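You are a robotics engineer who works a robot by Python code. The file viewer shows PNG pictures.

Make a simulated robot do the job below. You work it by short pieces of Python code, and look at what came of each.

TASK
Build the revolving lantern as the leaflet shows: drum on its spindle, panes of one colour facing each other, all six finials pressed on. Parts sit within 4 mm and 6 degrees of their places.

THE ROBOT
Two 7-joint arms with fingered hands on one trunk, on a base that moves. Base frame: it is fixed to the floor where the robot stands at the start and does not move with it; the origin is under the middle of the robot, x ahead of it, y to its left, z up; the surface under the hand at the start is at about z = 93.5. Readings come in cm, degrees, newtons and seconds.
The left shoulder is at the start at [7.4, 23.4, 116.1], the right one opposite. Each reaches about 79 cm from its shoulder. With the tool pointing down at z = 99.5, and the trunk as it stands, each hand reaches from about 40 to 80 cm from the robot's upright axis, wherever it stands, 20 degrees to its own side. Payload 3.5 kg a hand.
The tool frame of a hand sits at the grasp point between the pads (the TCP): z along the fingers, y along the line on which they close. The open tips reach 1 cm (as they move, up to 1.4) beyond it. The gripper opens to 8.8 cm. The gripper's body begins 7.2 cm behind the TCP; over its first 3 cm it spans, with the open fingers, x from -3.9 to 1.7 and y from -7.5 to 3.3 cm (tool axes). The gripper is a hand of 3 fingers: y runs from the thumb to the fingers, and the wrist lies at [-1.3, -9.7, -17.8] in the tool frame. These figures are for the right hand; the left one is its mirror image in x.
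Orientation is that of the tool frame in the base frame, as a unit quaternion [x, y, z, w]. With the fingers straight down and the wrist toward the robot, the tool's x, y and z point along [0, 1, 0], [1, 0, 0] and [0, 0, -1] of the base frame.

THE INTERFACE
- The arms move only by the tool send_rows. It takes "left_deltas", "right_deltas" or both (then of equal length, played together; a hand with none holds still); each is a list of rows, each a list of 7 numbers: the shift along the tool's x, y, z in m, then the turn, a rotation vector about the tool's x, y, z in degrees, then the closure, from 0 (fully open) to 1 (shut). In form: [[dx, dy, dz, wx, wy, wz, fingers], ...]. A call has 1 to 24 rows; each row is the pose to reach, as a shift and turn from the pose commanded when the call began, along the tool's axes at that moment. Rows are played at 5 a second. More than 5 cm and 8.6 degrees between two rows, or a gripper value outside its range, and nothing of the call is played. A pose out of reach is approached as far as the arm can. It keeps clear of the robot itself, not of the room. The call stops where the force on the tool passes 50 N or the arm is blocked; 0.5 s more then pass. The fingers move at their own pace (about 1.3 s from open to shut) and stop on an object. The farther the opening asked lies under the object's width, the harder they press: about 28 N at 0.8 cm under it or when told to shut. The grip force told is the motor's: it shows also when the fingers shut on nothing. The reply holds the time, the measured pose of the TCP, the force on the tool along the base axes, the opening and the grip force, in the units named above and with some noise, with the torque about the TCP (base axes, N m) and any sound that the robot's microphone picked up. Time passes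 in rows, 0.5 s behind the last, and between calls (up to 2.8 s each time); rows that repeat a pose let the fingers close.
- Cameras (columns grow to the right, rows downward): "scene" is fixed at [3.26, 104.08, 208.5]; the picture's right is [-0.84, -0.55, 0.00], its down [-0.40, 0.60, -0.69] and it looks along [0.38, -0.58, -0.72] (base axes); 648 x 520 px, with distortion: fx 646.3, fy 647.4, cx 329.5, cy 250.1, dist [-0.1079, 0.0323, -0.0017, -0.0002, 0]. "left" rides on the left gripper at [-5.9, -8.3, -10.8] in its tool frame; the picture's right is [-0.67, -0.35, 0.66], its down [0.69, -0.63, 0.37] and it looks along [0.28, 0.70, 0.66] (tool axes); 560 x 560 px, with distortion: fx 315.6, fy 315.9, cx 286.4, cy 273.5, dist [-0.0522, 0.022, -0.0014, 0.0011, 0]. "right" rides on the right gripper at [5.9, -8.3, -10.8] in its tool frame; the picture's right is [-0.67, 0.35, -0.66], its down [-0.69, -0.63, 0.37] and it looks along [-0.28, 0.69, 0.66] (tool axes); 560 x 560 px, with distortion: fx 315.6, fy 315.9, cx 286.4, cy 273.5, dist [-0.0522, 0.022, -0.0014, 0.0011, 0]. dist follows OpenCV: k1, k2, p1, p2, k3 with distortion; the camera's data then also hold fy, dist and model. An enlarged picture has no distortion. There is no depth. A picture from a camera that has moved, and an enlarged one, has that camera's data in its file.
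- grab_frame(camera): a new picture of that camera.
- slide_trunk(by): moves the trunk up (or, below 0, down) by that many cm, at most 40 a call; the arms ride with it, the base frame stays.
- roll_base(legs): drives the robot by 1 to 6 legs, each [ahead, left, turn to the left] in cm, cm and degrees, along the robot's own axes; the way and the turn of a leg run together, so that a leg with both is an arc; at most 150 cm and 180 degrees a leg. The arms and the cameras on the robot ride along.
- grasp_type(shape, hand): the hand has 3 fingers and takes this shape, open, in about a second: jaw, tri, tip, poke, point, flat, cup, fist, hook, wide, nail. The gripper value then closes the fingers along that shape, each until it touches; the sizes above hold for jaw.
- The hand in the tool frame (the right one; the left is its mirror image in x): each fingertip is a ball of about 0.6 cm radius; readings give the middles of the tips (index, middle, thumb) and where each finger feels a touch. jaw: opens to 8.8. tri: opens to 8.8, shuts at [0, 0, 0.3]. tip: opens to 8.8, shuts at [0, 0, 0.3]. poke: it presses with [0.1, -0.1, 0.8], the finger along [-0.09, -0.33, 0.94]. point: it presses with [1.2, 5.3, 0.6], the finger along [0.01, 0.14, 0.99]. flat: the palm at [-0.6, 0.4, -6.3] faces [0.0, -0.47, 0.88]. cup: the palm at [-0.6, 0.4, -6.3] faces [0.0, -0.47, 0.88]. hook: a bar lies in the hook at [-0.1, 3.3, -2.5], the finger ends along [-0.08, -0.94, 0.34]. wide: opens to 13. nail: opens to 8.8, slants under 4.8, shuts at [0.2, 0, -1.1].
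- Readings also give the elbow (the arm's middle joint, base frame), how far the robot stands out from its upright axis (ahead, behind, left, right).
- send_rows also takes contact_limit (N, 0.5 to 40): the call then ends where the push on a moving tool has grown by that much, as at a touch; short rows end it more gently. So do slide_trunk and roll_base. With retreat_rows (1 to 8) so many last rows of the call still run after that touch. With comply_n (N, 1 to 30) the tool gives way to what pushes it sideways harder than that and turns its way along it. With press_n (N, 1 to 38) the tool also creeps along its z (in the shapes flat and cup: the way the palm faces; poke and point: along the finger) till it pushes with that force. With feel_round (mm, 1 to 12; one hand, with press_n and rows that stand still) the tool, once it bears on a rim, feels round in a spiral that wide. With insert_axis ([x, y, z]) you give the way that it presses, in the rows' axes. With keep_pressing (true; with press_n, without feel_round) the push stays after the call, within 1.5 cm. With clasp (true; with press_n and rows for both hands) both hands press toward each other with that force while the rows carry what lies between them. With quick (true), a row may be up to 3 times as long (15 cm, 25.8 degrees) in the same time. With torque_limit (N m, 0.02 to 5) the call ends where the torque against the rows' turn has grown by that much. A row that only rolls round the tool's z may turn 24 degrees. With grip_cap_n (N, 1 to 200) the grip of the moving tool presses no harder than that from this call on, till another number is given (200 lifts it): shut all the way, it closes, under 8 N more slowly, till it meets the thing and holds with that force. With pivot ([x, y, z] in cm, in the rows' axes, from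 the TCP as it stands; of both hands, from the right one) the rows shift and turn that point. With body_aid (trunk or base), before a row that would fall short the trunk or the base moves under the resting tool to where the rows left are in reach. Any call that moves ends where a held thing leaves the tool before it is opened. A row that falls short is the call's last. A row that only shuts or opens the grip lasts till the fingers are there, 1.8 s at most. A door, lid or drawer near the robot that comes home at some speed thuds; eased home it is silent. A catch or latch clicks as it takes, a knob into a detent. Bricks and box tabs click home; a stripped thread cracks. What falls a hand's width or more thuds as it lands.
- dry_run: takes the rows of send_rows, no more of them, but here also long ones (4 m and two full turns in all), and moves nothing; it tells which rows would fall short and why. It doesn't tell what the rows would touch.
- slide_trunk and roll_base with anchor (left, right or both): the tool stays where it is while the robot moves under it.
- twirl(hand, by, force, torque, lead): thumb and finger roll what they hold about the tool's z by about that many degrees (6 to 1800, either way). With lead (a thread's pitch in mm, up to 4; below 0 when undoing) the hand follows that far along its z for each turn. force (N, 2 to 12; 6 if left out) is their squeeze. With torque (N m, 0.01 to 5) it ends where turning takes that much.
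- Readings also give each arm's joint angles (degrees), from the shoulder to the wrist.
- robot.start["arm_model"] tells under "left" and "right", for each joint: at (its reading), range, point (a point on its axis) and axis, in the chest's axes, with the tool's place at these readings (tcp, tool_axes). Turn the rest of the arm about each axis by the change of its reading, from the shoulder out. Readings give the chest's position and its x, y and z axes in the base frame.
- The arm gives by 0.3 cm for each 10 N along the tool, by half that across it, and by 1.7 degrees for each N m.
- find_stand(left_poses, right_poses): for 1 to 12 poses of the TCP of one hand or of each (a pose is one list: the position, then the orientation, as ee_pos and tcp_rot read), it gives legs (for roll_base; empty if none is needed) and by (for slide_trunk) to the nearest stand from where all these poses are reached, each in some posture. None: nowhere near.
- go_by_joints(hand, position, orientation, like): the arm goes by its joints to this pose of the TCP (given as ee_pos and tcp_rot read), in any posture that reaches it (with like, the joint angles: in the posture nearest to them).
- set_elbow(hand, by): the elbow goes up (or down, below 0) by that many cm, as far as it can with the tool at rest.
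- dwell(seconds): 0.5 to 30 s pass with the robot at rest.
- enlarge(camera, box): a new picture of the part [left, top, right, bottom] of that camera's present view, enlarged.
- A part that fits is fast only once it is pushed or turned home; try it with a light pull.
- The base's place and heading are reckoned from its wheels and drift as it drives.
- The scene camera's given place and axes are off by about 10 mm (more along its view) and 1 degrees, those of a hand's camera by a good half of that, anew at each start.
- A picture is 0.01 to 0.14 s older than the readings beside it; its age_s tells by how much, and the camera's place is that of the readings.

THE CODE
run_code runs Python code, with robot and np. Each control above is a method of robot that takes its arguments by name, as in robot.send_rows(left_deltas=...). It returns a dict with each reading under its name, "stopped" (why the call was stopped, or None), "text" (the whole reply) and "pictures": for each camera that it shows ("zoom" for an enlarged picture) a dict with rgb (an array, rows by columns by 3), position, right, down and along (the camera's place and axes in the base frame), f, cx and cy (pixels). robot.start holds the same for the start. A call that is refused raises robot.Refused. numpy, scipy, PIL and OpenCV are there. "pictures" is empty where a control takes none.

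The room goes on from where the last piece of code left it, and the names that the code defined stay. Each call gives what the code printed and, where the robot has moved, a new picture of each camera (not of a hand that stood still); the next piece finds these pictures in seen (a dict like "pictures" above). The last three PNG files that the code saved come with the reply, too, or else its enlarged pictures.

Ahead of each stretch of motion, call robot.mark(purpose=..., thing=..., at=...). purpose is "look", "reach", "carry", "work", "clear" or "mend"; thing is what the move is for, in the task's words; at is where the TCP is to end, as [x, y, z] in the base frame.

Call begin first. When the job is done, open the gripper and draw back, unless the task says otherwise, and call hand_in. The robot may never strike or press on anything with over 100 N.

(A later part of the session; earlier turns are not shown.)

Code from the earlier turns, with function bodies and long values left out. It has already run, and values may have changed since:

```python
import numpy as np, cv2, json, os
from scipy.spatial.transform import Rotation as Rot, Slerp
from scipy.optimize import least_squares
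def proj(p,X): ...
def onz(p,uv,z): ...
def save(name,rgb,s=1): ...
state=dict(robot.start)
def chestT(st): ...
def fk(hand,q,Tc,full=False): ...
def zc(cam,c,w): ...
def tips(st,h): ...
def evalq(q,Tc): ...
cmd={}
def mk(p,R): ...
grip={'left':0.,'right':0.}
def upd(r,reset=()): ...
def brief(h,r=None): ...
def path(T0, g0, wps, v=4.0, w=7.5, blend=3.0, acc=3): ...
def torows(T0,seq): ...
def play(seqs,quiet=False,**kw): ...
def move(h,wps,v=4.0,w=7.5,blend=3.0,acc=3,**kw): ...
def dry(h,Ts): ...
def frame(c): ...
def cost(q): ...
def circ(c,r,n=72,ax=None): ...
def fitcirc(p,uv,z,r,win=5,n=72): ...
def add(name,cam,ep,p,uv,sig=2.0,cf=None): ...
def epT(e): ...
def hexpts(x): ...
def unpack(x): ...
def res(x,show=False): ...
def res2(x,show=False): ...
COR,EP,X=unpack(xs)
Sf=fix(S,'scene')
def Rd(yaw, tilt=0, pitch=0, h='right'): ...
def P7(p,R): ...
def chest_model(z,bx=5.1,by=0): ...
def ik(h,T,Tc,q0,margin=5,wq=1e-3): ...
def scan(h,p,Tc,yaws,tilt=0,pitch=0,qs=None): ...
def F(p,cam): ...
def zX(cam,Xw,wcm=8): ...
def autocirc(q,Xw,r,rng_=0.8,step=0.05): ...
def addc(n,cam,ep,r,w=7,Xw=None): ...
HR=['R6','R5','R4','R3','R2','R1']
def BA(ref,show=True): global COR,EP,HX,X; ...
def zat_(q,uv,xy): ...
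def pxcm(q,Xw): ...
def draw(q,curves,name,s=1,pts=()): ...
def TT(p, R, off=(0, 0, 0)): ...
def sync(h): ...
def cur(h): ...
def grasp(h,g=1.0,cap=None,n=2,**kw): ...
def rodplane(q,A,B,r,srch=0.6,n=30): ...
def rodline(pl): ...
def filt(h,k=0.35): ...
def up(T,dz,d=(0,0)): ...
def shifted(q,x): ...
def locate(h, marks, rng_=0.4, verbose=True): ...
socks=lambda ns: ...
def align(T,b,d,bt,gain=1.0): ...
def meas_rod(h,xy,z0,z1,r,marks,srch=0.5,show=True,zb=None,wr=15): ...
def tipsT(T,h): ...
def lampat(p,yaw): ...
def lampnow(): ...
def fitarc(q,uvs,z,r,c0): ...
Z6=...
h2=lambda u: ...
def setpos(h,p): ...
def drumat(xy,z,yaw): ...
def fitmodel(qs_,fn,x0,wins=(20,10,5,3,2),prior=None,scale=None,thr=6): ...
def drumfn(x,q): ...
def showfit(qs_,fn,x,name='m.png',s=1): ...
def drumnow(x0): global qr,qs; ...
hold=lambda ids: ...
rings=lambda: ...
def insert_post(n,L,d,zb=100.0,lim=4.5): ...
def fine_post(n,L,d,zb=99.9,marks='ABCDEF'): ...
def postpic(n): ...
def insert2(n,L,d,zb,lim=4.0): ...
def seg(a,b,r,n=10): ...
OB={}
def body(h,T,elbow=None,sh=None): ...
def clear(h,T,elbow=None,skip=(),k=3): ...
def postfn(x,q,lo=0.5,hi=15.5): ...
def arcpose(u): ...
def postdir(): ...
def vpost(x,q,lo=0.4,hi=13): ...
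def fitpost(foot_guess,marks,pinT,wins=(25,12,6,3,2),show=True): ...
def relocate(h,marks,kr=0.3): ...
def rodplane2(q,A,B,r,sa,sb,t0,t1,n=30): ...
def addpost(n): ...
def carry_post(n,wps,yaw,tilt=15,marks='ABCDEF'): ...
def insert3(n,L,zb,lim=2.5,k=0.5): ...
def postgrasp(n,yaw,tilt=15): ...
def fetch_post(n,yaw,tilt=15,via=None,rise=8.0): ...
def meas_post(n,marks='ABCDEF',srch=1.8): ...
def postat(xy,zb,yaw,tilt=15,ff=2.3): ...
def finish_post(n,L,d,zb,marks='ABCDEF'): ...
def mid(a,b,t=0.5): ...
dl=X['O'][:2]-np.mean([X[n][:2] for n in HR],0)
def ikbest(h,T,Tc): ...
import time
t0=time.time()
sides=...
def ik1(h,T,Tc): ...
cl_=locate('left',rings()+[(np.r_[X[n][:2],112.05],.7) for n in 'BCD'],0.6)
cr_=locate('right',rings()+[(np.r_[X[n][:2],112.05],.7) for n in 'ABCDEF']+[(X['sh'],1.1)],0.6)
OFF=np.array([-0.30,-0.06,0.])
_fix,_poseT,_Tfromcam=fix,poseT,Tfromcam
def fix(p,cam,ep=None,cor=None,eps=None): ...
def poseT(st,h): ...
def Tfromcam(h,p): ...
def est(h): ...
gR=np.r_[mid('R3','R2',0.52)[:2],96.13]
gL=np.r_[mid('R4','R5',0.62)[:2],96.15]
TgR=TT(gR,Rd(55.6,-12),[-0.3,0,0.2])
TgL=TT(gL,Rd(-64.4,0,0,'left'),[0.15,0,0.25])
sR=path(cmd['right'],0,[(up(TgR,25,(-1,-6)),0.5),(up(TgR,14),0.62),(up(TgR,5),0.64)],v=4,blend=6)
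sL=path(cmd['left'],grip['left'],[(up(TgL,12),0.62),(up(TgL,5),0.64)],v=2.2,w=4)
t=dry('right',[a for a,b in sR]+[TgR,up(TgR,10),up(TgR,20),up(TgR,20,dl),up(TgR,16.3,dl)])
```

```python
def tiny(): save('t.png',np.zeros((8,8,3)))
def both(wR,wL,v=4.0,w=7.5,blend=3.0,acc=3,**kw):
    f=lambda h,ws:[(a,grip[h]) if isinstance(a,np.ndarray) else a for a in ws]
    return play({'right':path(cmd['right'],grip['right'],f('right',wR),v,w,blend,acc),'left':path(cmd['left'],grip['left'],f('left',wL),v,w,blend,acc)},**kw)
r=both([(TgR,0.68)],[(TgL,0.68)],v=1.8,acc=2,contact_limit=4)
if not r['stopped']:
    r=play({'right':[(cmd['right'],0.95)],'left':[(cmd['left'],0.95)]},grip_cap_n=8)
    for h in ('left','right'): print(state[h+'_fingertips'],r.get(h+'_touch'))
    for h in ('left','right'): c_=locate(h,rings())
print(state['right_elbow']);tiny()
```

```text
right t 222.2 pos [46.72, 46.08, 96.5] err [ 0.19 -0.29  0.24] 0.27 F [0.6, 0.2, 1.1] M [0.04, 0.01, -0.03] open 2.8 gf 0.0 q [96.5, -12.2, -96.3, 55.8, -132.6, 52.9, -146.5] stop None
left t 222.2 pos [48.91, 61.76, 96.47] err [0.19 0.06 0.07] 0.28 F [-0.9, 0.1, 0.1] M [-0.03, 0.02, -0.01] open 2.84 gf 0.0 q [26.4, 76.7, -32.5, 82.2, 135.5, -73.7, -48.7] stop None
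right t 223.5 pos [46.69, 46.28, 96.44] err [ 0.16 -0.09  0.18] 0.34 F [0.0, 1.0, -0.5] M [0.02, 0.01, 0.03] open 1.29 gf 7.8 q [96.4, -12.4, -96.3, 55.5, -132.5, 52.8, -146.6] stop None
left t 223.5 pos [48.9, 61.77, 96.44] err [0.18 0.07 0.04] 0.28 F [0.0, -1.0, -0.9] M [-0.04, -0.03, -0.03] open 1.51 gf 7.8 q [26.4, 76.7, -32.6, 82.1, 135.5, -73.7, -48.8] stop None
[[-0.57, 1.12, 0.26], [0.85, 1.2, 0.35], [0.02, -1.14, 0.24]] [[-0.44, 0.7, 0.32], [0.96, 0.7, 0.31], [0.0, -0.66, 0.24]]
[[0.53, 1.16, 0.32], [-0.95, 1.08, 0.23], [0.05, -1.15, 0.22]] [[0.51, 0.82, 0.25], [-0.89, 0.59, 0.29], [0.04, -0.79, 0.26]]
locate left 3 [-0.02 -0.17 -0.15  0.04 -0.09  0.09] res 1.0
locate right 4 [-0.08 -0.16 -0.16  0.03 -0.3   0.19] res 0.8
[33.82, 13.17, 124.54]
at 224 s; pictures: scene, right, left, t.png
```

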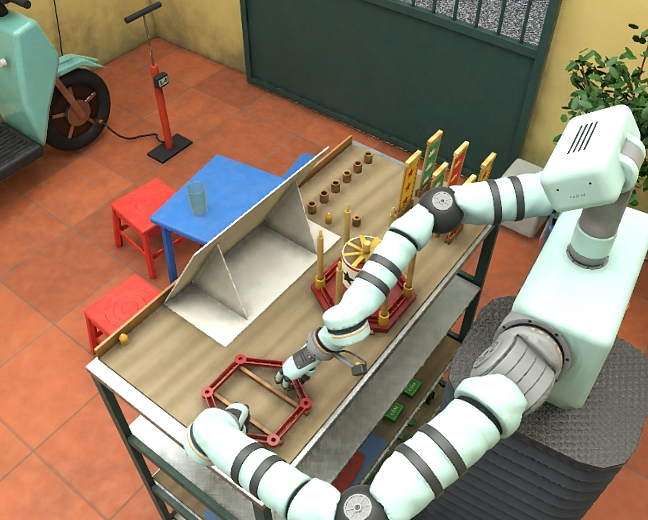

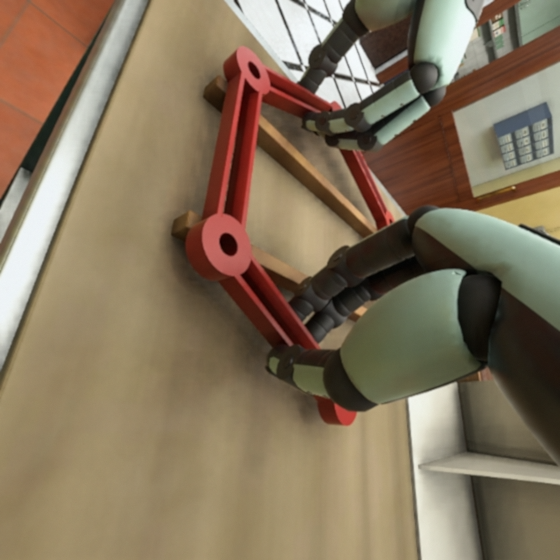

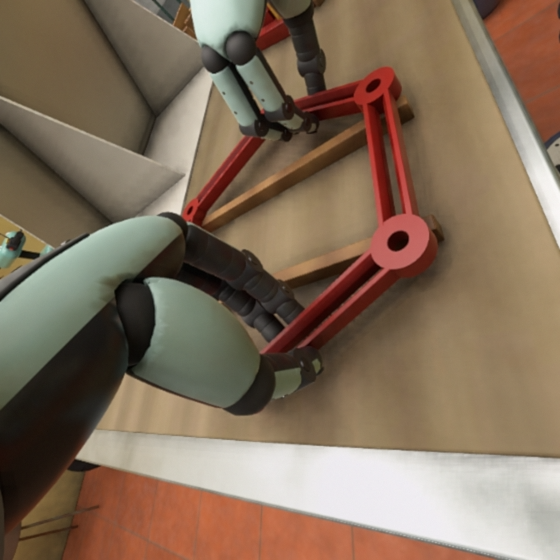

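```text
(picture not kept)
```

```python
R0={h:cmd[h].copy() for h in ('left','right')}
def ringmove(ds,**kw):
    return both([up(R0['right'],d[2],d[:2]) for d in ds],[up(R0['left'],d[2],d[:2]) for d in ds],**kw)
robot.mark(purpose='carry',thing='top ring',at=up(R0['right'],16.4,dl)[:3,3].tolist())
r=ringmove([(0,0,8),(-0.7,-6,21.5)],v=3.2,blend=5)
for h in ('left','right'): print(state[h+'_fingertips'],r.get(h+'_touch'))
rc=np.mean([X[n] for n in HR],0)
def ringpts(x):
    R=Rot.from_rotvec(np.radians(x[3:6])).as_matrix();return np.array([R@(X[n]-rc)+x[:3] for n in HR]),R[:,2]
def ringfn(x,q):
    C_,ax=ringpts(x);A=[];D=[]
    for c in C_:
        for r_,n in ((1.2,28),(0.45,16)):
            p_=circ(c,r_,n,ax=ax);A.append(p_);D.append(np.cross(ax,p_-c)/r_)
    return np.concatenate(A),np.concatenate(D)
def ringobs(x0,cams,cors,rng_=1.0,show=True):
    C_,ax=ringpts(x0);obs=[];ims=[]
    for cam in cams:
        q0=shifted(fix(frame(cam),cam),cors[cam]) if cam!='scene' else Sf
        for i,c in enumerate(C_):
            uv=proj(q0,c)[0]
            if cam!='scene' and (not(20<uv[0]<540 and 20<uv[1]<540) or (c-q0['position'])@q0['along']<3): continue
            q=fix(zX(cam,c,6.5),cam)
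            if cam!='scene': q=shifted(q,cors[cam])
            uv,rr,rs=autocirc(q,c,1.2,rng_)
            if abs(rr-1.2)<0.07 and rs<0.7: obs.append((cam,i,q,uv,rr))
    def f(x):
        C_,ax=ringpts(x);return np.r_[np.concatenate([(proj(q,C_[i])[0]-uv)/pxcm(q,C_[i])/0.03 for cam,i,q,uv,rr in obs]),(x-x0)/[1,1,1,3,3,2]]
    o=least_squares(f,np.array(x0,float),loss='cauchy');print([(c,HR[i],round(float(np.abs(o.fun[2*k:2*k+2]).max()*0.03),2)) for k,(c,i,q,uv,rr) in enumerate(obs)])
    if show:
        C_,ax=ringpts(o.x)
        for cam in cams:
            q=shifted(fix(frame(cam),cam),cors[cam]) if cam!='scene' else fix(zX('scene',o.x[:3],34),'scene')
            ims.append(draw(q,[circ(c,r_,ax=ax) for c in C_ for r_ in (1.2,.45) if (c-q['position'])@q['along']>2],None,1,[[*X[n][:2],114.2] for n in 'ABCDEF'])[:520])
        save('m.png',np.hstack(ims))
    return o.x
x0=np.r_[rc+[-0.7,-6,21.5],0,0,0]
xr=ringobs(x0,['left','right','scene'],{'left':np.array([-.1,-.1,-.1,0,0,0]),'right':np.array([-.1,-.1,-.1,0,0,0])});print(xr-x0)
```

```text
right t 226.0 pos [46.05, 40.3, 117.82] err [ 0.22 -0.07  0.06] 0.34 F [0.7, 1.7, -0.3] M [0.01, 0.0, -0.03] open 1.3 gf 7.9 q [116.6, 12.7, -83.7, 82.3, -119.1, 67.9, -154.8] stop None
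left t 226.0 pos [48.07, 55.92, 117.93] err [0.05 0.22 0.03] 0.43 F [0.3, -2.2, -0.4] M [0.01, 0.07, 0.04] open 1.43 gf 7.5 q [45.6, 91.2, -29.8, 97.2, 148.6, -88.0, -20.3] stop None
[[-0.57, 1.12, 0.26], [0.95, 1.22, 0.15], [-0.13, -1.17, 0.14]] [[-0.53, 0.79, 0.29], [0.84, 0.66, 0.19], [-0.08, -0.66, 0.17]]
[[0.53, 1.16, 0.32], [-0.95, 1.08, 0.23], [0.05, -1.15, 0.22]] [[0.55, 0.76, 0.24], [-0.93, 0.73, 0.34], [0.05, -0.76, 0.14]]
[('scene', 'R6', 0.0), ('scene', 'R2', 0.0)]
[-0.08 -0.19 -0.64  0.68 -0.    4.05]
at 226 s; pictures: scene, right, left, m.png
```

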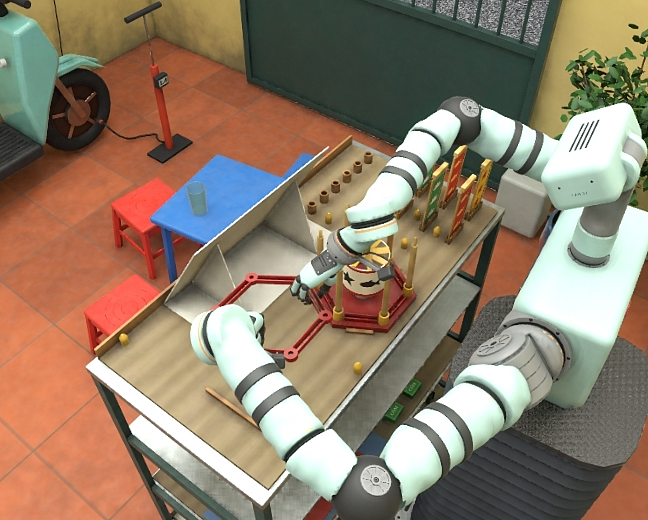

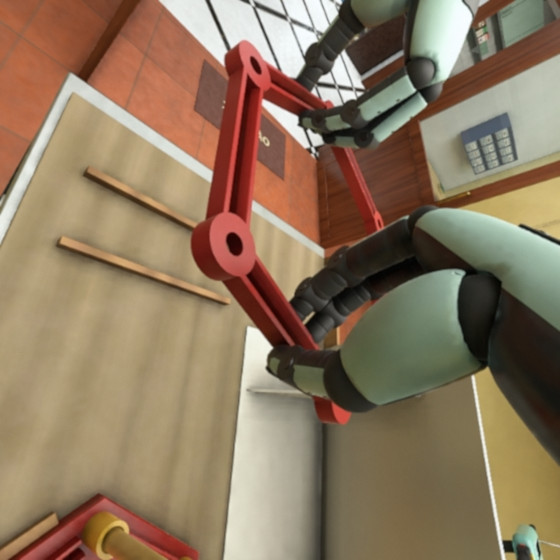

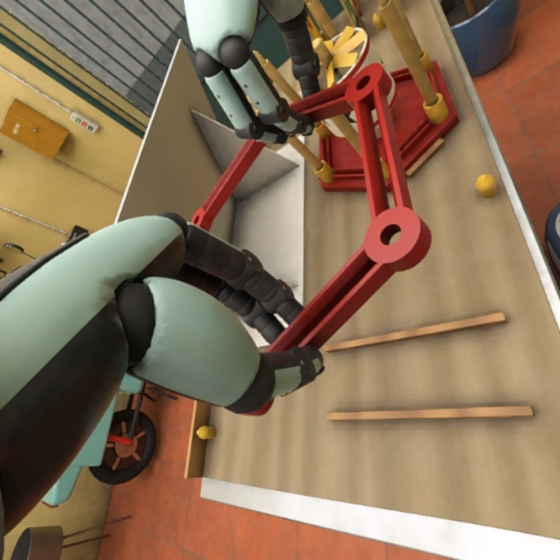

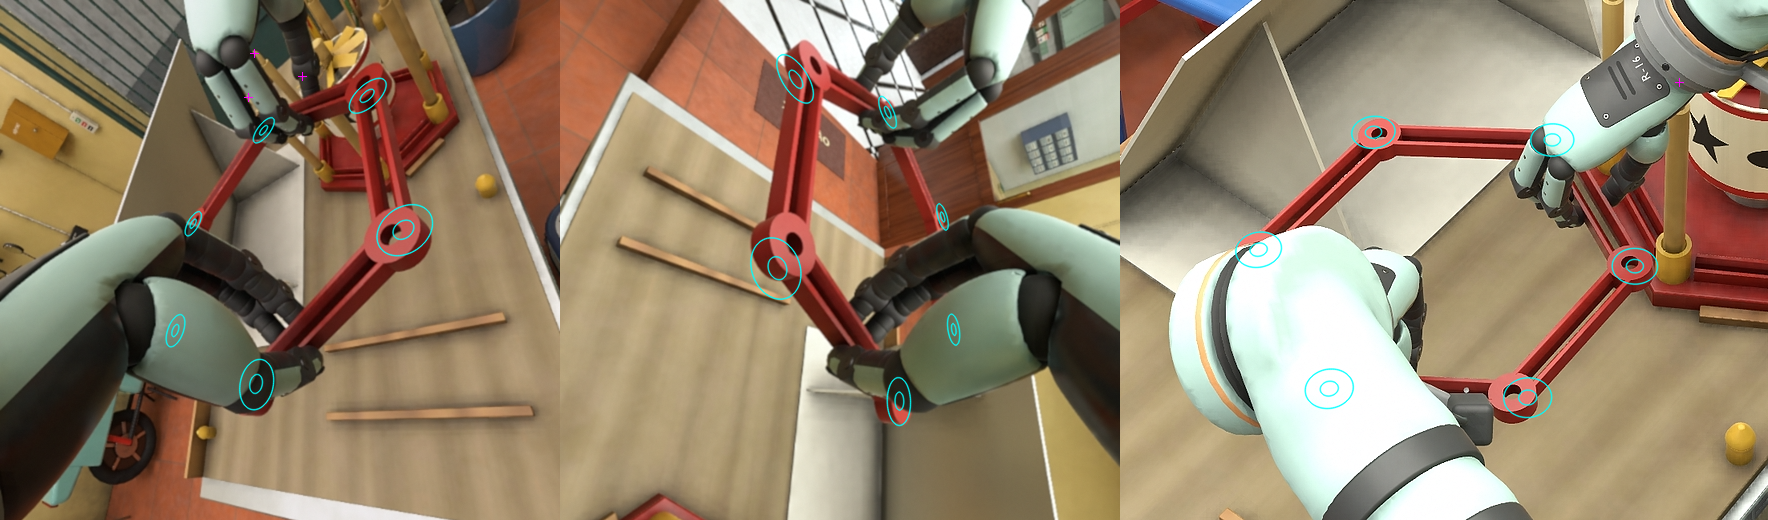

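```python
cors={'left':np.array([-.1,-.1,-.1,0,0,0]),'right':np.array([-.1,-.1,-.1,0,0,0])}
def qcam(cam,p,cors): 
    q=fix(p,cam);return q if cam=='scene' else shifted(q,cors[cam])
qq={c:qcam(c,frame(c),cors) for c in ('left','right')};qq['scene']=fix(zX('scene',xr[:3],34),'scene')
man=[('right','R3',(234,243)),('right','R4',(254,64)),('right','R6',(378,222)),('left','R4',(391,234)),('left','R3',(364,83)),('left','R1',(197,217)),('scene','R1',(258,134)),('scene','R3',(511,265)),('scene','R4',(393,396))]
o=least_squares(lambda x:np.concatenate([(proj(qq[c],ringpts(x)[0][HR.index(n)])[0]-uv)/pxcm(qq[c],x[:3]) for c,n,uv in man]),x0,loss='soft_l1',f_scale=.1);print(o.x-x0,o.fun.round(2))
def ringfit(x0,vis,cors,wins=(12,6,3,2),show=True):
    C_,ax=ringpts(x0);Q=[]
    for cam,n in vis:
        q=qcam(cam,zX(cam,C_[HR.index(n)],12),cors);q['i']=HR.index(n);Q.append(q)
    def fn(x,q):
        C_,ax=ringpts(x);c=C_[q['i']];A=[];D=[]
        for r_,n in ((1.2,30),(0.45,24)):
            p_=circ(c,r_,n,ax=ax);A.append(p_);D.append(np.cross(ax,p_-c)/r_)
        return np.concatenate(A),np.concatenate(D)
    x=fitmodel(Q,fn,x0,wins=wins)
    if show:
        C_,ax=ringpts(x);ims=[]
        for q in Q:
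            c=C_[q['i']];im=draw(q,[circ(c,1.2,ax=ax),circ(c,.45,ax=ax)],None,1,[[*X[n][:2],114.2] for n in 'ABCDEF']);u=np.round(proj(q,c)[0]).astype(int)+100
            ims.append(np.pad(im,((100,100),(100,100),(0,0)))[u[1]-90:u[1]+110,u[0]-90:u[0]+90])
        save('m.png',np.hstack(ims))
    return x
xr=ringfit(o.x,[(c,n) for c,n,uv in man],cors);print(xr-x0,ringpts(xr)[0][:,2])
```

```text
[-0.1  -0.01 -0.31 -0.58  4.51  1.01] [-0.05 -0.06 -0.09 -0.03  0.03 -0.01 -0.03  0.07 -0.12  0.08 -0.    0.21  0.14 -0.03  0.04 -0.13  0.09 -0.13]
  fit median px 0.31 inliers 0.78
[ 0.05 -0.02 -0.35  0.07  4.61  0.9 ] [117.09 117.77 118.48 118.53 117.85 117.14]
at 226 s; pictures: m.png
```

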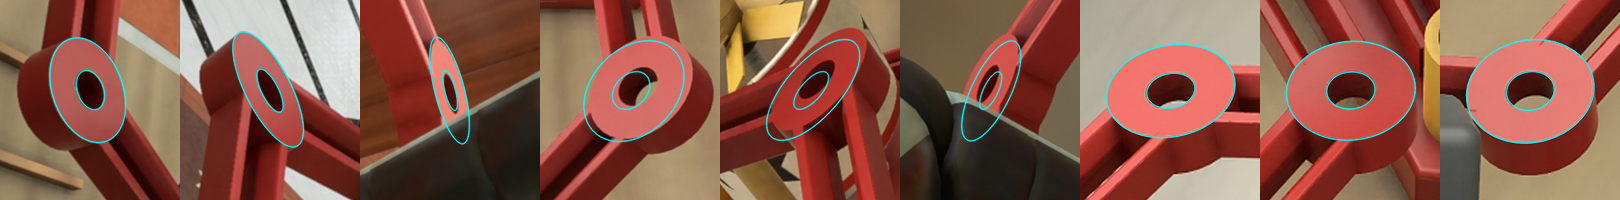

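```python
def ringW(x,target,gain=1.0):
    R=Rot.from_rotvec(-gain*np.radians(x[3:6])).as_matrix();W=np.eye(4);W[:3,:3]=R;W[:3,3]=np.array(target)-R@x[:3];return W
Oxy=X['O'][:2]
tg=[[50,40,118.2],[*Oxy+[0,1],118.0],[*Oxy,116.1]]
W_=[ringW(xr,t) for t in tg]
t=dry('right',[w@cmd['right'] for w in W_]+[up(W_[-1]@cmd['right'],-3)])+dry('left',[w@cmd['left'] for w in W_]+[up(W_[-1]@cmd['left'],-3)]);print(t)
if t.count('every row')==2:
    pr=path(np.eye(4),0,[(mk(np.array(t_)-xr[:3],Rot.from_rotvec(-np.radians(xr[3:6])).as_matrix()),0) for t_ in tg],v=3.3,blend=3)
    Ws=[mk(xr[:3]+T[:3,3]-T[:3,:3]@xr[:3],T[:3,:3]) for T,g in pr]
    r=play({h:[(w@cmd[h],grip[h]) for w in Ws] for h in ('left','right')})
    for h in ('left','right'): print(state[h+'_fingertips'],r.get(h+'_touch'))
    cors={h:locate(h,socks('ABCDEF')+[(np.r_[X[n][:2],112.05],.7) for n in 'ABCDEF']+[(X['sh'],1.1)]+hold(range(1,7))) for h in ('left','right')}
    x0=np.r_[Oxy,116.1,0,0,0]
    xr=ringfit(x0,[('right','R3'),('right','R4'),('right','R6'),('left','R4'),('left','R3'),('left','R1'),('scene','R1'),('scene','R3')],cors,wins=(25,12,6,3,2));print(xr-x0,ringpts(xr)[0][:,2])
```

```text
every row is in reach
right fingertips at the last pose, as now bent (base frame): [[43.2, 11.3, 112.5], [44.3, 10.5, 112.9], [42.2, 9.1, 112.7]]left hand would fall short: row 2, 3, 4 (row 2: the arm would meet the other arm; short by 8.2 cm and 0.0 degrees; the last pose is in reach with the trunk moved by -20.0 cm; with body_aid the robot looks for a place from which the rows are in reach)
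left fingertips at the last pose, as now bent (base frame): [[45.1, 24.4, 112.7], [46.4, 24.8, 112.9], [44.5, 26.6, 112.8]]
at 226 s; pictures: scene
```

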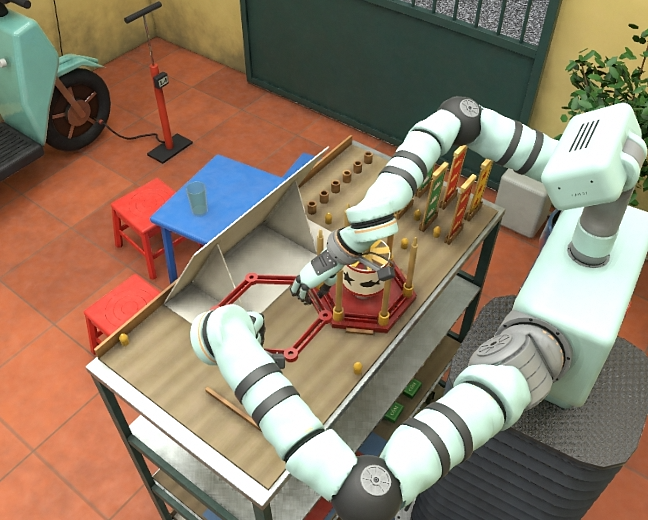

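```python
pr=path(np.eye(4),0,[(mk(np.array(t_)-xr[:3],Rot.from_rotvec(-np.radians(xr[3:6])).as_matrix()),0) for t_ in tg],v=3.3,blend=3)
Ws=[mk(xr[:3]+T[:3,3]-T[:3,:3]@xr[:3],T[:3,:3]) for T,g in pr]
seqs={h:[(w@cmd[h],grip[h]) for w in Ws] for h in ('left','right')}
t=robot.dry_run(**{h+'_deltas':torows(cmd[h],seqs[h]+[(up(seqs[h][-1][0],-3),grip[h])]) for h in seqs})['text'];print(t)
if 'short' not in t:
    r=play(seqs)
    for h in ('left','right'): print(state[h+'_fingertips'],r.get(h+'_touch'))
    marks=socks('ABCDEF')+[(np.r_[X[n][:2],112.05],.7) for n in 'ABCDEF']+[(X['sh'],1.1)]+hold(range(1,7))
    cors={h:locate(h,marks) for h in ('left','right')}
    x0=np.r_[Oxy,116.1,0,0,0]
    xr=ringfit(x0,[('right','R3'),('right','R4'),('right','R6'),('left','R4'),('left','R3'),('left','R1'),('scene','R1'),('scene','R3')],cors,wins=(25,12,6,3,2));print(xr-x0,ringpts(xr)[0][:,2])
```

```text
every row is in reach
left fingertips at the last pose, as now bent (base frame): [[45.1, 24.4, 112.7], [46.4, 24.8, 112.9], [44.5, 26.6, 112.8]]
right fingertips at the last pose, as now bent (base frame): [[43.2, 11.3, 112.5], [44.3, 10.5, 112.9], [42.2, 9.1, 112.7]]
left t 229.6 pos [45.07, 25.6, 115.8] err [ 0.08  0.09 -0.16] 0.12 F [-0.1, 0.1, 0.1] M [-0.01, 0.0, 0.01] open 1.29 gf 8.4 q [72.6, 58.6, -50.6, 123.7, 103.9, -77.6, 36.1] stop None
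right t 229.6 pos [42.85, 10.19, 115.84] err [ 0.28 -0.03  0.19] 0.13 F [0.2, 0.5, -0.1] M [0.0, 0.02, 0.02] open 1.14 gf 7.8 q [107.3, 70.2, -90.4, 138.9, -131.7, 60.6, -149.6] stop None
[[-0.39, 1.16, 0.27], [0.88, 1.13, 0.16], [0.02, -1.31, 0.17]] [[-0.43, 0.78, 0.27], [0.93, 0.64, 0.24], [-0.05, -0.81, 0.32]]
[[0.49, 1.07, 0.32], [-0.95, 1.08, 0.23], [0.13, -1.32, 0.2]] [[0.53, 0.61, 0.3], [-0.88, 0.6, 0.34], [0.08, -0.88, 0.3]]
locate left 14 [ 0.28 -0.23 -0.06  0.17  0.04 -0.03] res 1.9
locate right 15 [-0.02 -0.1  -0.21  0.17 -0.02  0.1 ] res 2.4
  fit median px 0.25 inliers 0.96
[ 0.23  0.11 -0.12 -0.31  1.73 -0.57] [115.69 115.9  116.2  116.28 116.06 115.77]
at 230 s; pictures: scene, right, left, m.png
```

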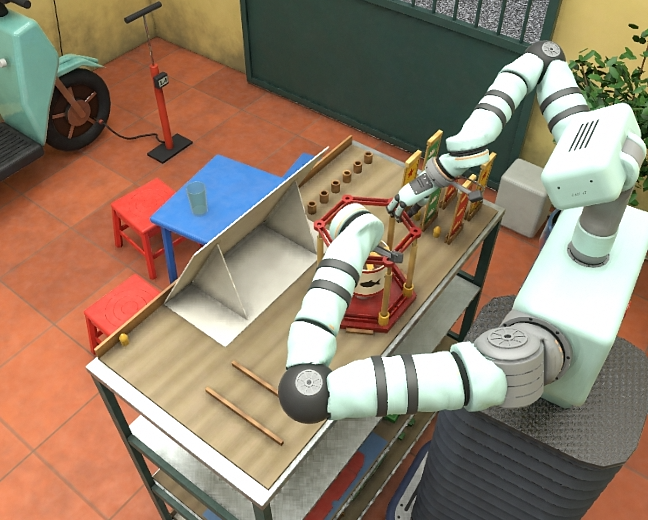

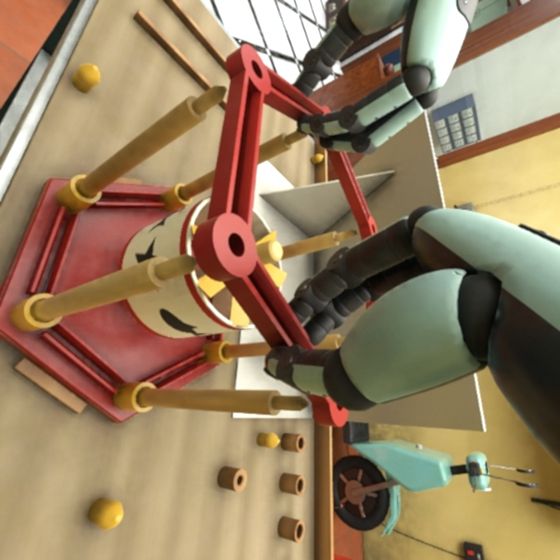

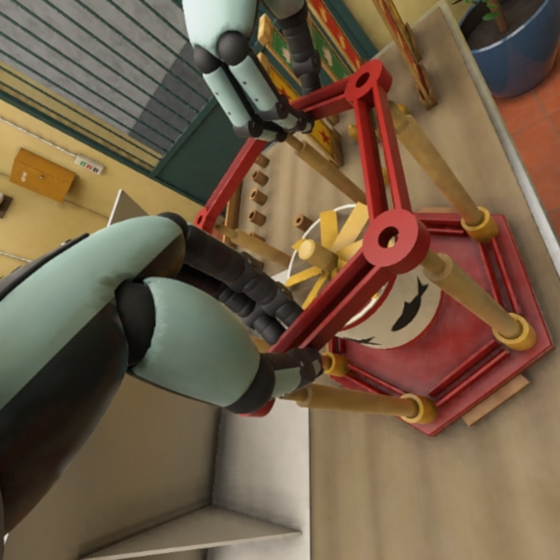

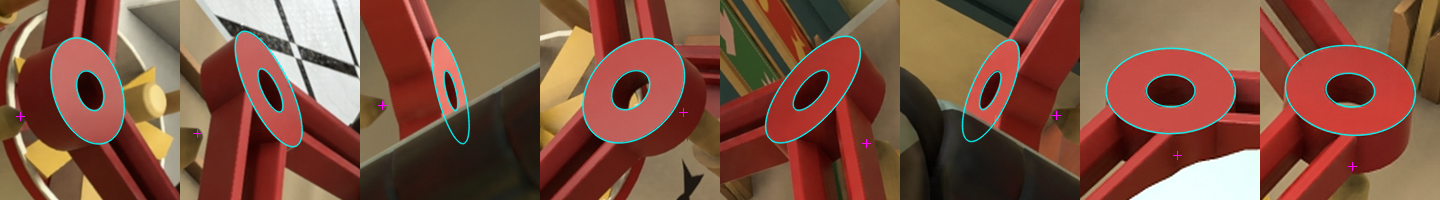

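```python
xc=xr.copy();xc[4]+=0.4
W0=ringW(xc,[*Oxy,115.75]);Wh=ringW(np.r_[xr[:3],xc[3:]*0.6],xr[:3]*0.4+0.6*np.r_[Oxy,115.85])
robot.mark(purpose='work',thing='top ring',at=up(W0@cmd['right'],-2.6)[:3,3].tolist())
seqs={h:[(Wh@cmd[h],grip[h]),(W0@cmd[h],grip[h])]+[(up(W0@cmd[h],-z),grip[h]) for z in np.r_[0.15,0.35,0.55,0.8,1.05,np.arange(1.35,3.2,0.3)]] for h in ('left','right')}
z0={h:seqs[h][1][0][2,3] for h in seqs}
r=play(seqs,contact_limit=4)
dz=np.mean([est(h)[2]-z0[h] for h in seqs]);print('down',dz)
cors={h:locate(h,socks('ABCDEF')+[(X['sh'],1.1)]+hold(range(1,7))) for h in ('left','right')}
x0=np.r_[Oxy,115.75+dz,0,0,0]
xr=ringfit(x0,[('right','R3'),('right','R4'),('left','R4'),('left','R3'),('left','R1'),('scene','R1'),('scene','R3')],cors,wins=(20,10,5,3,2));print(xr-x0,ringpts(xr)[0][:,2])
```

```text
left t 233.1 pos [44.92, 25.64, 112.81] err [0. 0. 0.] 0.0 F [-0.5, -1.6, 1.7] M [0.01, 0.03, 0.01] open 1.28 gf 8.0 q [68.5, 57.9, -52.2, 126.2, 95.7, -75.6, 37.2] stop stopped in row 14 (right hand): the force on the tool changed by as much as was asked; the commanded pose now lies on the row's line, as far along as the tool got
right t 233.1 pos [42.95, 10.03, 112.78] err [0. 0. 0.] 0.0 F [0.6, 0.5, 0.6] M [-0.04, -0.02, 0.0] open 1.23 gf 8.4 q [101.7, 69.0, -92.3, 141.1, -144.2, 60.8, -144.4] stop stopped in row 14 (right hand): the force on the tool changed by as much as was asked; the commanded pose now lies on the row's line, as far along as the tool got
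down -2.6592345053025426
locate left 7 [ 0.14 -0.21  0.01  0.08  0.14  0.01] res 0.8
locate right 8 [ 0.06 -0.07  0.04  0.19 -0.   -0.01] res 1.8
  fit median px 0.38 inliers 0.83
[ 0.23  0.06 -0.01  0.09  0.18  0.41] [113.06 113.09 113.11 113.1  113.07 113.04]
at 233 s; pictures: scene, right, left, m.png
```

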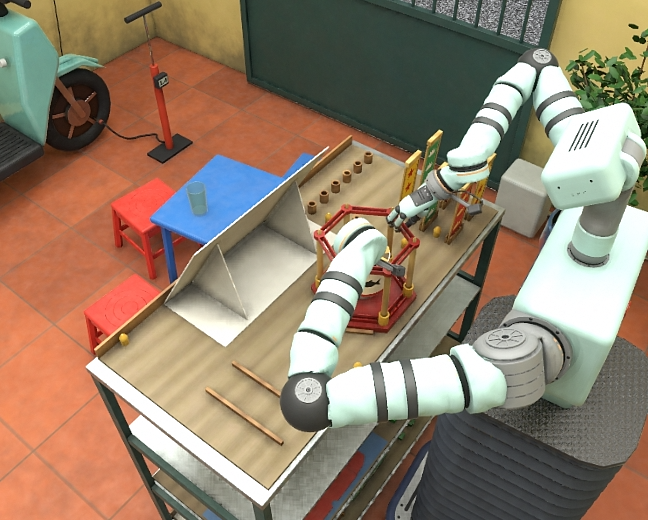

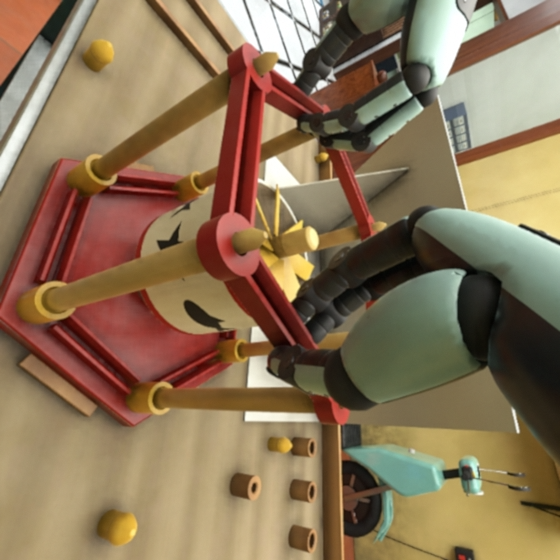

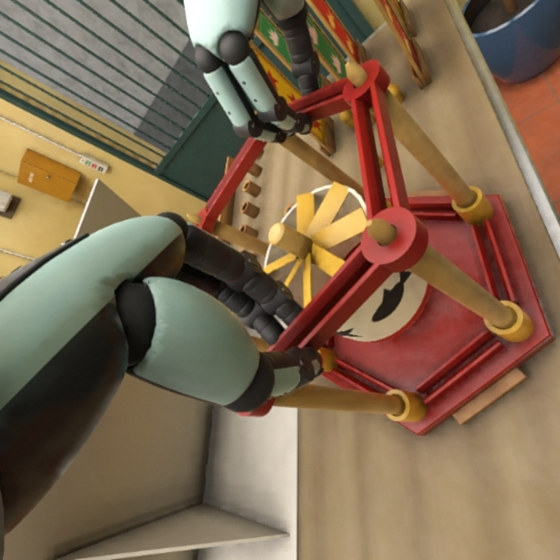

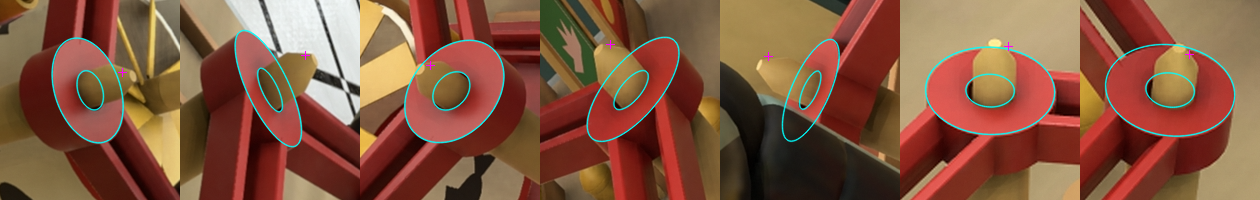

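```python
Wc=ringW(np.r_[xr[:3],0,0,xr[5]],[*Oxy,xr[2]],gain=0.8)
Tl,Tr=Wc@cmd['left'],Wc@cmd['right']
TwL=mk([46,56,117],Rd(-30,0,0,'left'));TwR=mk([42,0,121],Rd(12,0))
sL=[(Tl,0.95),(Tl,0.95),(Tl,0.66)]+path(Tl,0.66,[(up(Tl,6),0.66),(mk([45,40,120],Rd(-50,0,0,'left')),0.66),(TwL,0.66)],v=3.6)
sR=[(Tr,0.95),(Tr,0.95),(Tr,0.66)]+path(Tr,0.66,[(up(Tr,6),0.66),(TwR,0.62)],v=2.0,w=5)
n=max(len(sL),len(sR));sR+= [sR[-1]]*(n-len(sR));sL+=[sL[-1]]*(n-len(sL))
t=robot.dry_run(left_deltas=torows(cmd['left'],sL),right_deltas=torows(cmd['right'],sR))['text'];print(n,t)
if 'short' not in t:
    robot.mark(purpose='clear',thing='top ring',at=TwL[:3,3].tolist())
    r=play({'left':sL,'right':sR})
    x0=np.r_[Oxy,113.08,0,0,0];cors={'right':locate('right',socks('ABCDEF')+[(X['sh'],1.1)]+hold(range(1,7)))}
    xr=ringfit(x0,[('scene',n) for n in HR]+[('right','R2'),('right','R1'),('right','R6')],cors,wins=(10,5,3,2));print(xr-x0,ringpts(xr)[0][:,2])
    save('s.png',zX('scene',[47.4,17.1,106],32)['rgb'],1.5)
```

```text
18 every row is in reach
left fingertips at the last pose, as now bent (base frame): [[46.8, 54.8, 116.9], [47.5, 56.1, 117.0], [45.1, 56.4, 117.0]]
right fingertips at the last pose, as now bent (base frame): [[43.1, 0.6, 120.6], [43.5, -0.7, 120.6], [40.9, -0.3, 120.7]]
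left t 238.6 pos [46.09, 55.88, 117.28] err [-0.21 -0.18  0.28] 0.2 F [0.5, 0.4, -1.2] M [-0.04, -0.02, -0.01] open 2.8 gf 0.0 q [46.7, 109.1, -41.0, 116.5, 126.7, -56.2, 9.3] stop None
right t 238.6 pos [42.1, -0.02, 120.79] err [-0.2  -0.08 -0.21] 0.13 F [0.2, 0.4, -0.1] M [0.0, 0.01, -0.02] open 3.26 gf 0.0 q [110.5, 89.5, -85.6, 140.1, -119.9, 78.2, -134.2] stop None
locate right 6 [ 0.28  0.08 -0.03  0.09  0.01  0.05] res 1.3
  fit median px 0.44 inliers 0.85
[ 0.03  0.03 -0.03 -0.    0.06  0.12] [113.04 113.05 113.06 113.06 113.05 113.04]
at 239 s; pictures: scene, right, left, m.png, s.png
```

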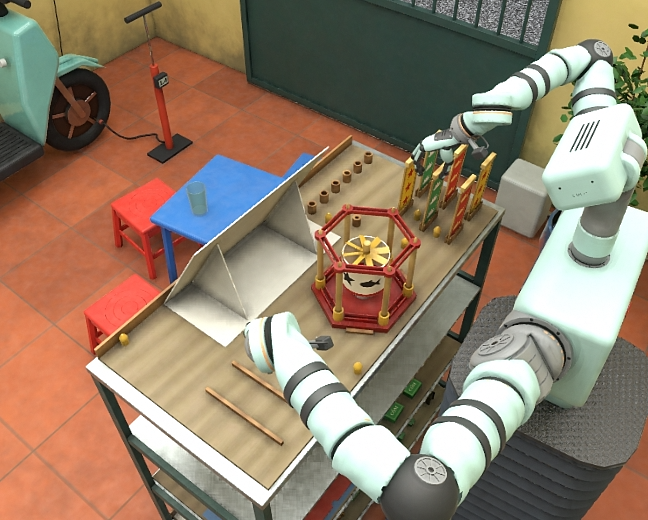

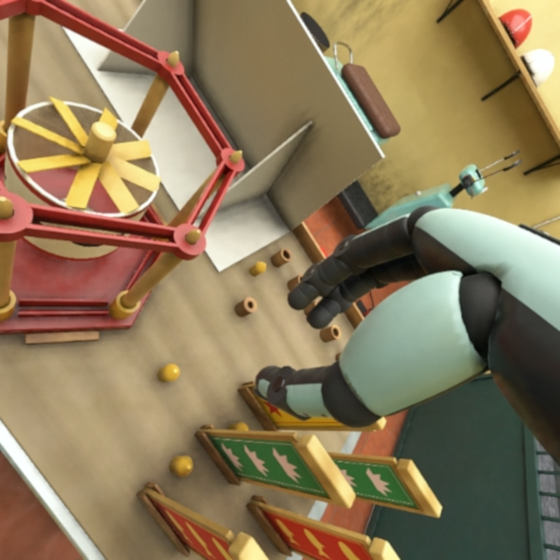

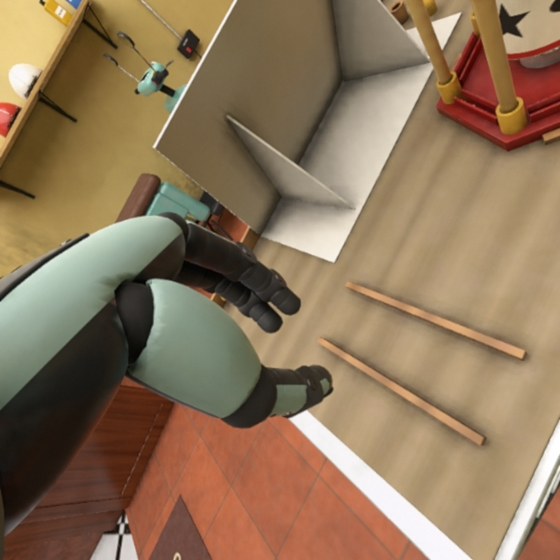

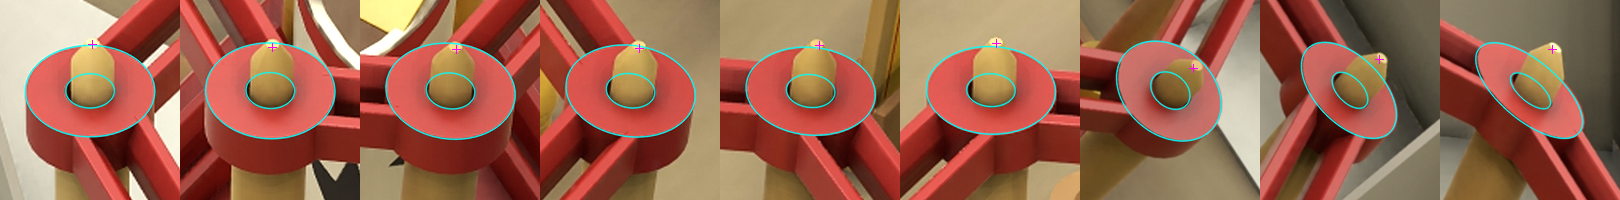

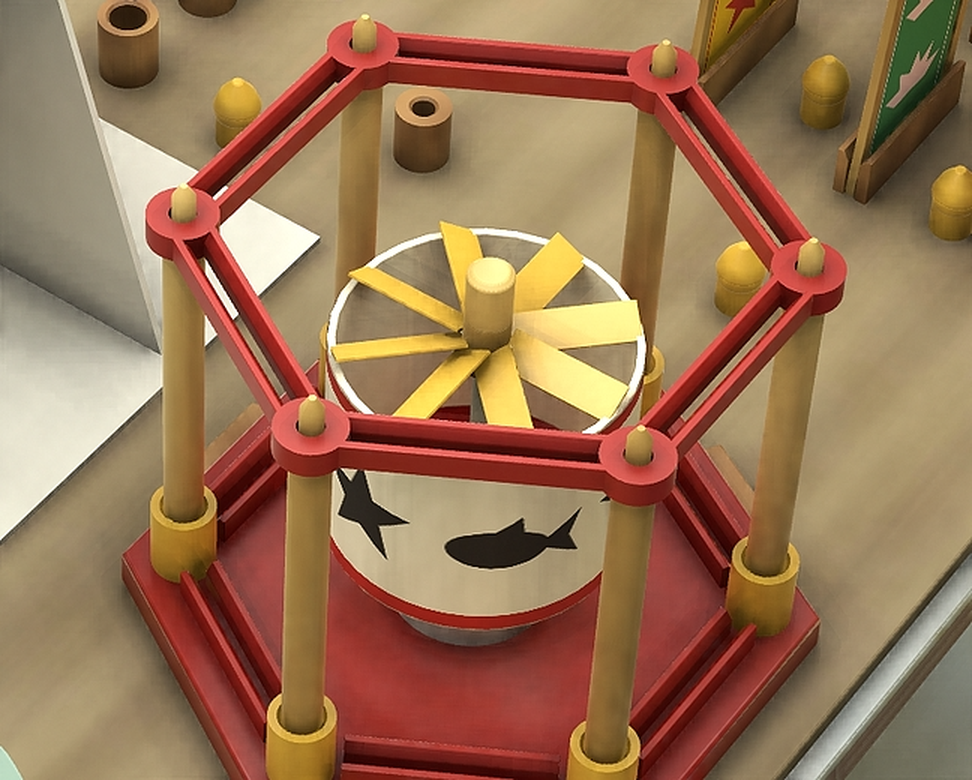

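```python
q=_fix(Z6['rp'],'right');print('thick',np.linalg.norm(np.diff(onz(q,[(164,320),(183,290)],111.3),axis=0)),'bar',np.linalg.norm(np.diff(onz(q,[(180,372),(243,282)],111.4),axis=0)))
q=shifted(fix(zX('right',np.r_[mid('E','F')[:2],113],6),'right'),cors['right'])
n_=np.array([np.cos(np.radians(55.6)),np.sin(np.radians(55.6)),0]);t_=np.array([-n_[1],n_[0],0]);m_=np.r_[mid('E','F')[:2]+0.03,113.05]
draw(q,[np.array([m_+s*n_-2*t_,m_+s*n_+2*t_]) for s in (-.65,-.35,.35,.65)],'a.png')
for bx,by in [(0,19),(1,23)]:
    Tc=chest_model(137,bx,by)
    print(bx,by,'pick',{n:[round(ik1('right',mk(X[n]+[0,0,dz],Rd(-4.4,-12 if n[0]=='G' else 0,3)),Tc)[1],1) for dz in (-.5,8)] for n in ['Y1','Y2','G1','G2','Rd1','Rd2']})
    print('   put',{k:[round(ik1('right',mk([*mid(a,b)[:2],z],Rd(yw,-12 if yw>50 else 0,3)),Tc)[1],1) for z in (132.5,114)] for k,(a,b,yw) in sides.items()})
```

```text
thick 0.34923622684744215 bar 1.0801645557340305
0 19 pick {'Y1': [0.0, 0.0], 'Y2': [0.0, 0.0], 'G1': [0.1, 0.0], 'G2': [0.0, 0.0], 'Rd1': [0.7, 0.0], 'Rd2': [0.0, 0.0]}
   put {'AB': [0.0, 0.0], 'DE': [0.0, 0.0], 'AF': [0.0, 0.0], 'CD': [0.0, 0.0], 'BC': [1.2, 0.0], 'EF': [0.0, 0.0]}
1 23 pick {'Y1': [0.0, 0.0], 'Y2': [0.0, 0.0], 'G1': [0.2, 0.0], 'G2': [0.0, 0.0], 'Rd1': [0.0, 0.0], 'Rd2': [0.0, 0.0]}
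   put {'AB': [0.0, 0.0], 'DE': [0.0, 0.0], 'AF': [0.0, 0.0], 'CD': [0.0, 0.0], 'BC': [1.0, 0.0], 'EF': [0.8, 0.0]}
at 239 s; pictures: a.png
```

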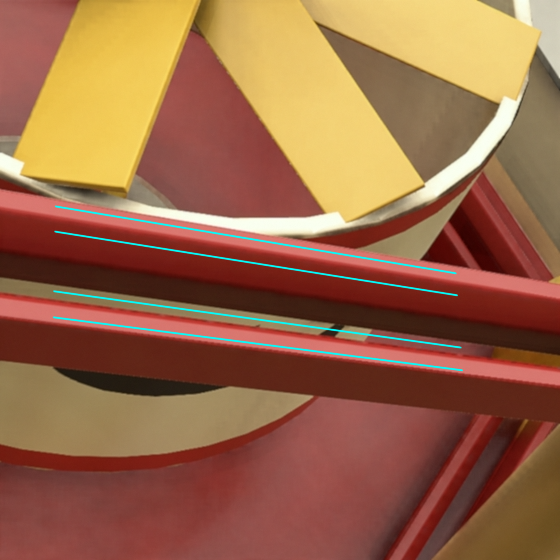

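```python
robot.mark(purpose='reach',thing='red pane',at=(X['Rd1']-[0,0,.4]).tolist())
r=upd(robot.roll_base(legs=[[-4.5,2.5,0]]));r=upd(robot.slide_trunk(by=11))
print(state['robot x, y, heading'],state['chest position'],state['right_ee_pos'],state['trunk travel left (down, up)'])
for i,n in enumerate(HR): X['T'+'BCDEFA'[i]]=ringpts(xr)[0][i]
tops=lambda: [(X['T'+n],1.2) for n in 'ABCDEF']
def allmarks(): return tops()+socks('ABCDEF')+[(X['sh'],1.1)]+hold(range(1,7))
cr_=locate('right',allmarks(),0.7);cl_=locate('left',allmarks(),0.7)
for k in list(OB):
    if k.startswith('p') and k[1].isdigit(): OB.pop(k)
OB['ring']=np.array(sum([seg(X['T'+a]-[0,0,.5],X['T'+b]-[0,0,.5],.8,10) for a,b in zip('ABCDEF','BCDEFA')],[]))
tiny()
```

```text
[1.06, 21.7, 0.1] [-2.28, 21.71, 137.65] [37.55, 2.56, 131.87] [-44.9, 0.6]
locate right 15 [ 0.28  0.01 -0.09 -0.01  0.    0.03] res 2.1
locate left 5 [ 0.26 -0.24 -0.15  0.19  0.13 -0.02] res 1.9
at 242 s; pictures: scene, right, left, t.png
```

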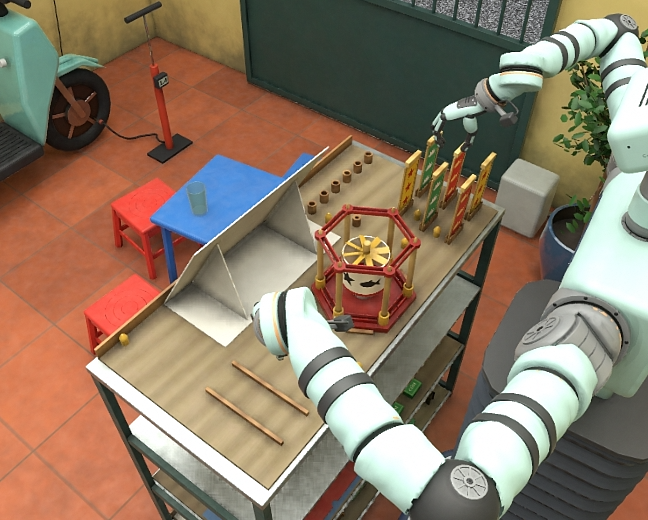

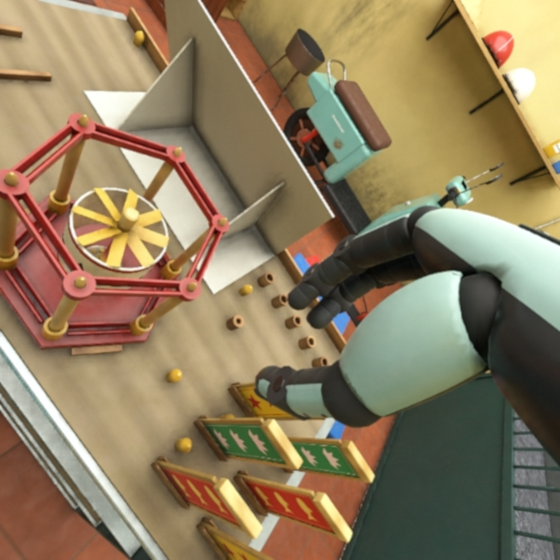

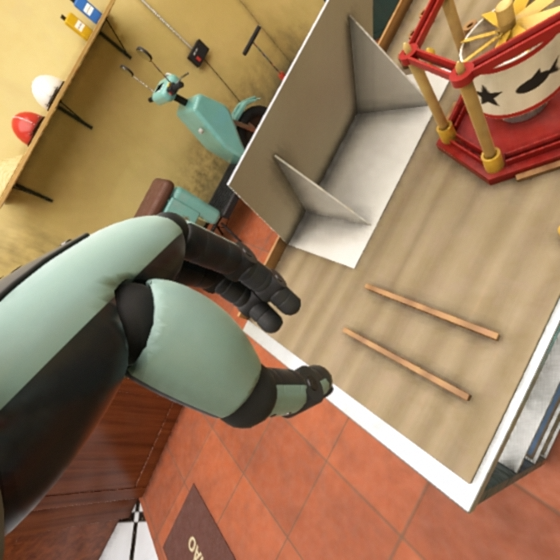

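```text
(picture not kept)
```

```python
OFF=OFF+[0.27,-0.08,-0.08]
for h,c_ in (('left',cl_),('right',cr_)):
    T=cur(h);R=Slerp([0,1],Rot.from_matrix([poseT(state,h)[:3,:3],Rot.from_rotvec(np.radians(c_[3:])).as_matrix()@T[:3,:3]]))(0.6).as_matrix();cmd[h]=mk(T[:3,3]+c_[:3]-[0.27,-0.08,-0.08],R)
cr_=locate('right',allmarks())
PD=dict(w=3.5,t=0.25,hs=16.85,bw=3.05,bt=0.58,h=18.3)
def paneR(x): return (Rot.from_euler('z',x[3],degrees=True)*Rot.from_euler('y',x[4],degrees=True)*Rot.from_euler('x',x[5],degrees=True)).as_matrix()
def panecurves(x):
    R=paneR(x);P_=lambda *a:np.array(a,float)@R.T+x[:3];w,t,hs,bw,bt,h=[PD[k] for k in ('w','t','hs','bw','bt','h')]
    return [P_((s*t,-w,0),(s*t,w,0),(s*t,w,hs),(s*t,-w,hs)) for s in (-1,1)]+[P_((-bt,-bw,z),(bt,-bw,z),(bt,bw,z),(-bt,bw,z)) for z in (hs,h)]
xp0=np.r_[X['Rd1'][:2],94.5,-4.4,0,0]
qr=shifted(fix(zX('right',X['Rd1']-[0,0,7],15),'right'),cr_);qs=fix(zX('scene',X['Rd1']-[0,0,9],22),'scene')
draw(qr,panecurves(xp0),'r.png',2);draw(qs,panecurves(xp0),'s.png',2);
```

```text
locate right 15 [ 0.01  0.09 -0.01 -0.    0.01  0.04] res 2.3
at 242 s; pictures: r.png, s.png
```

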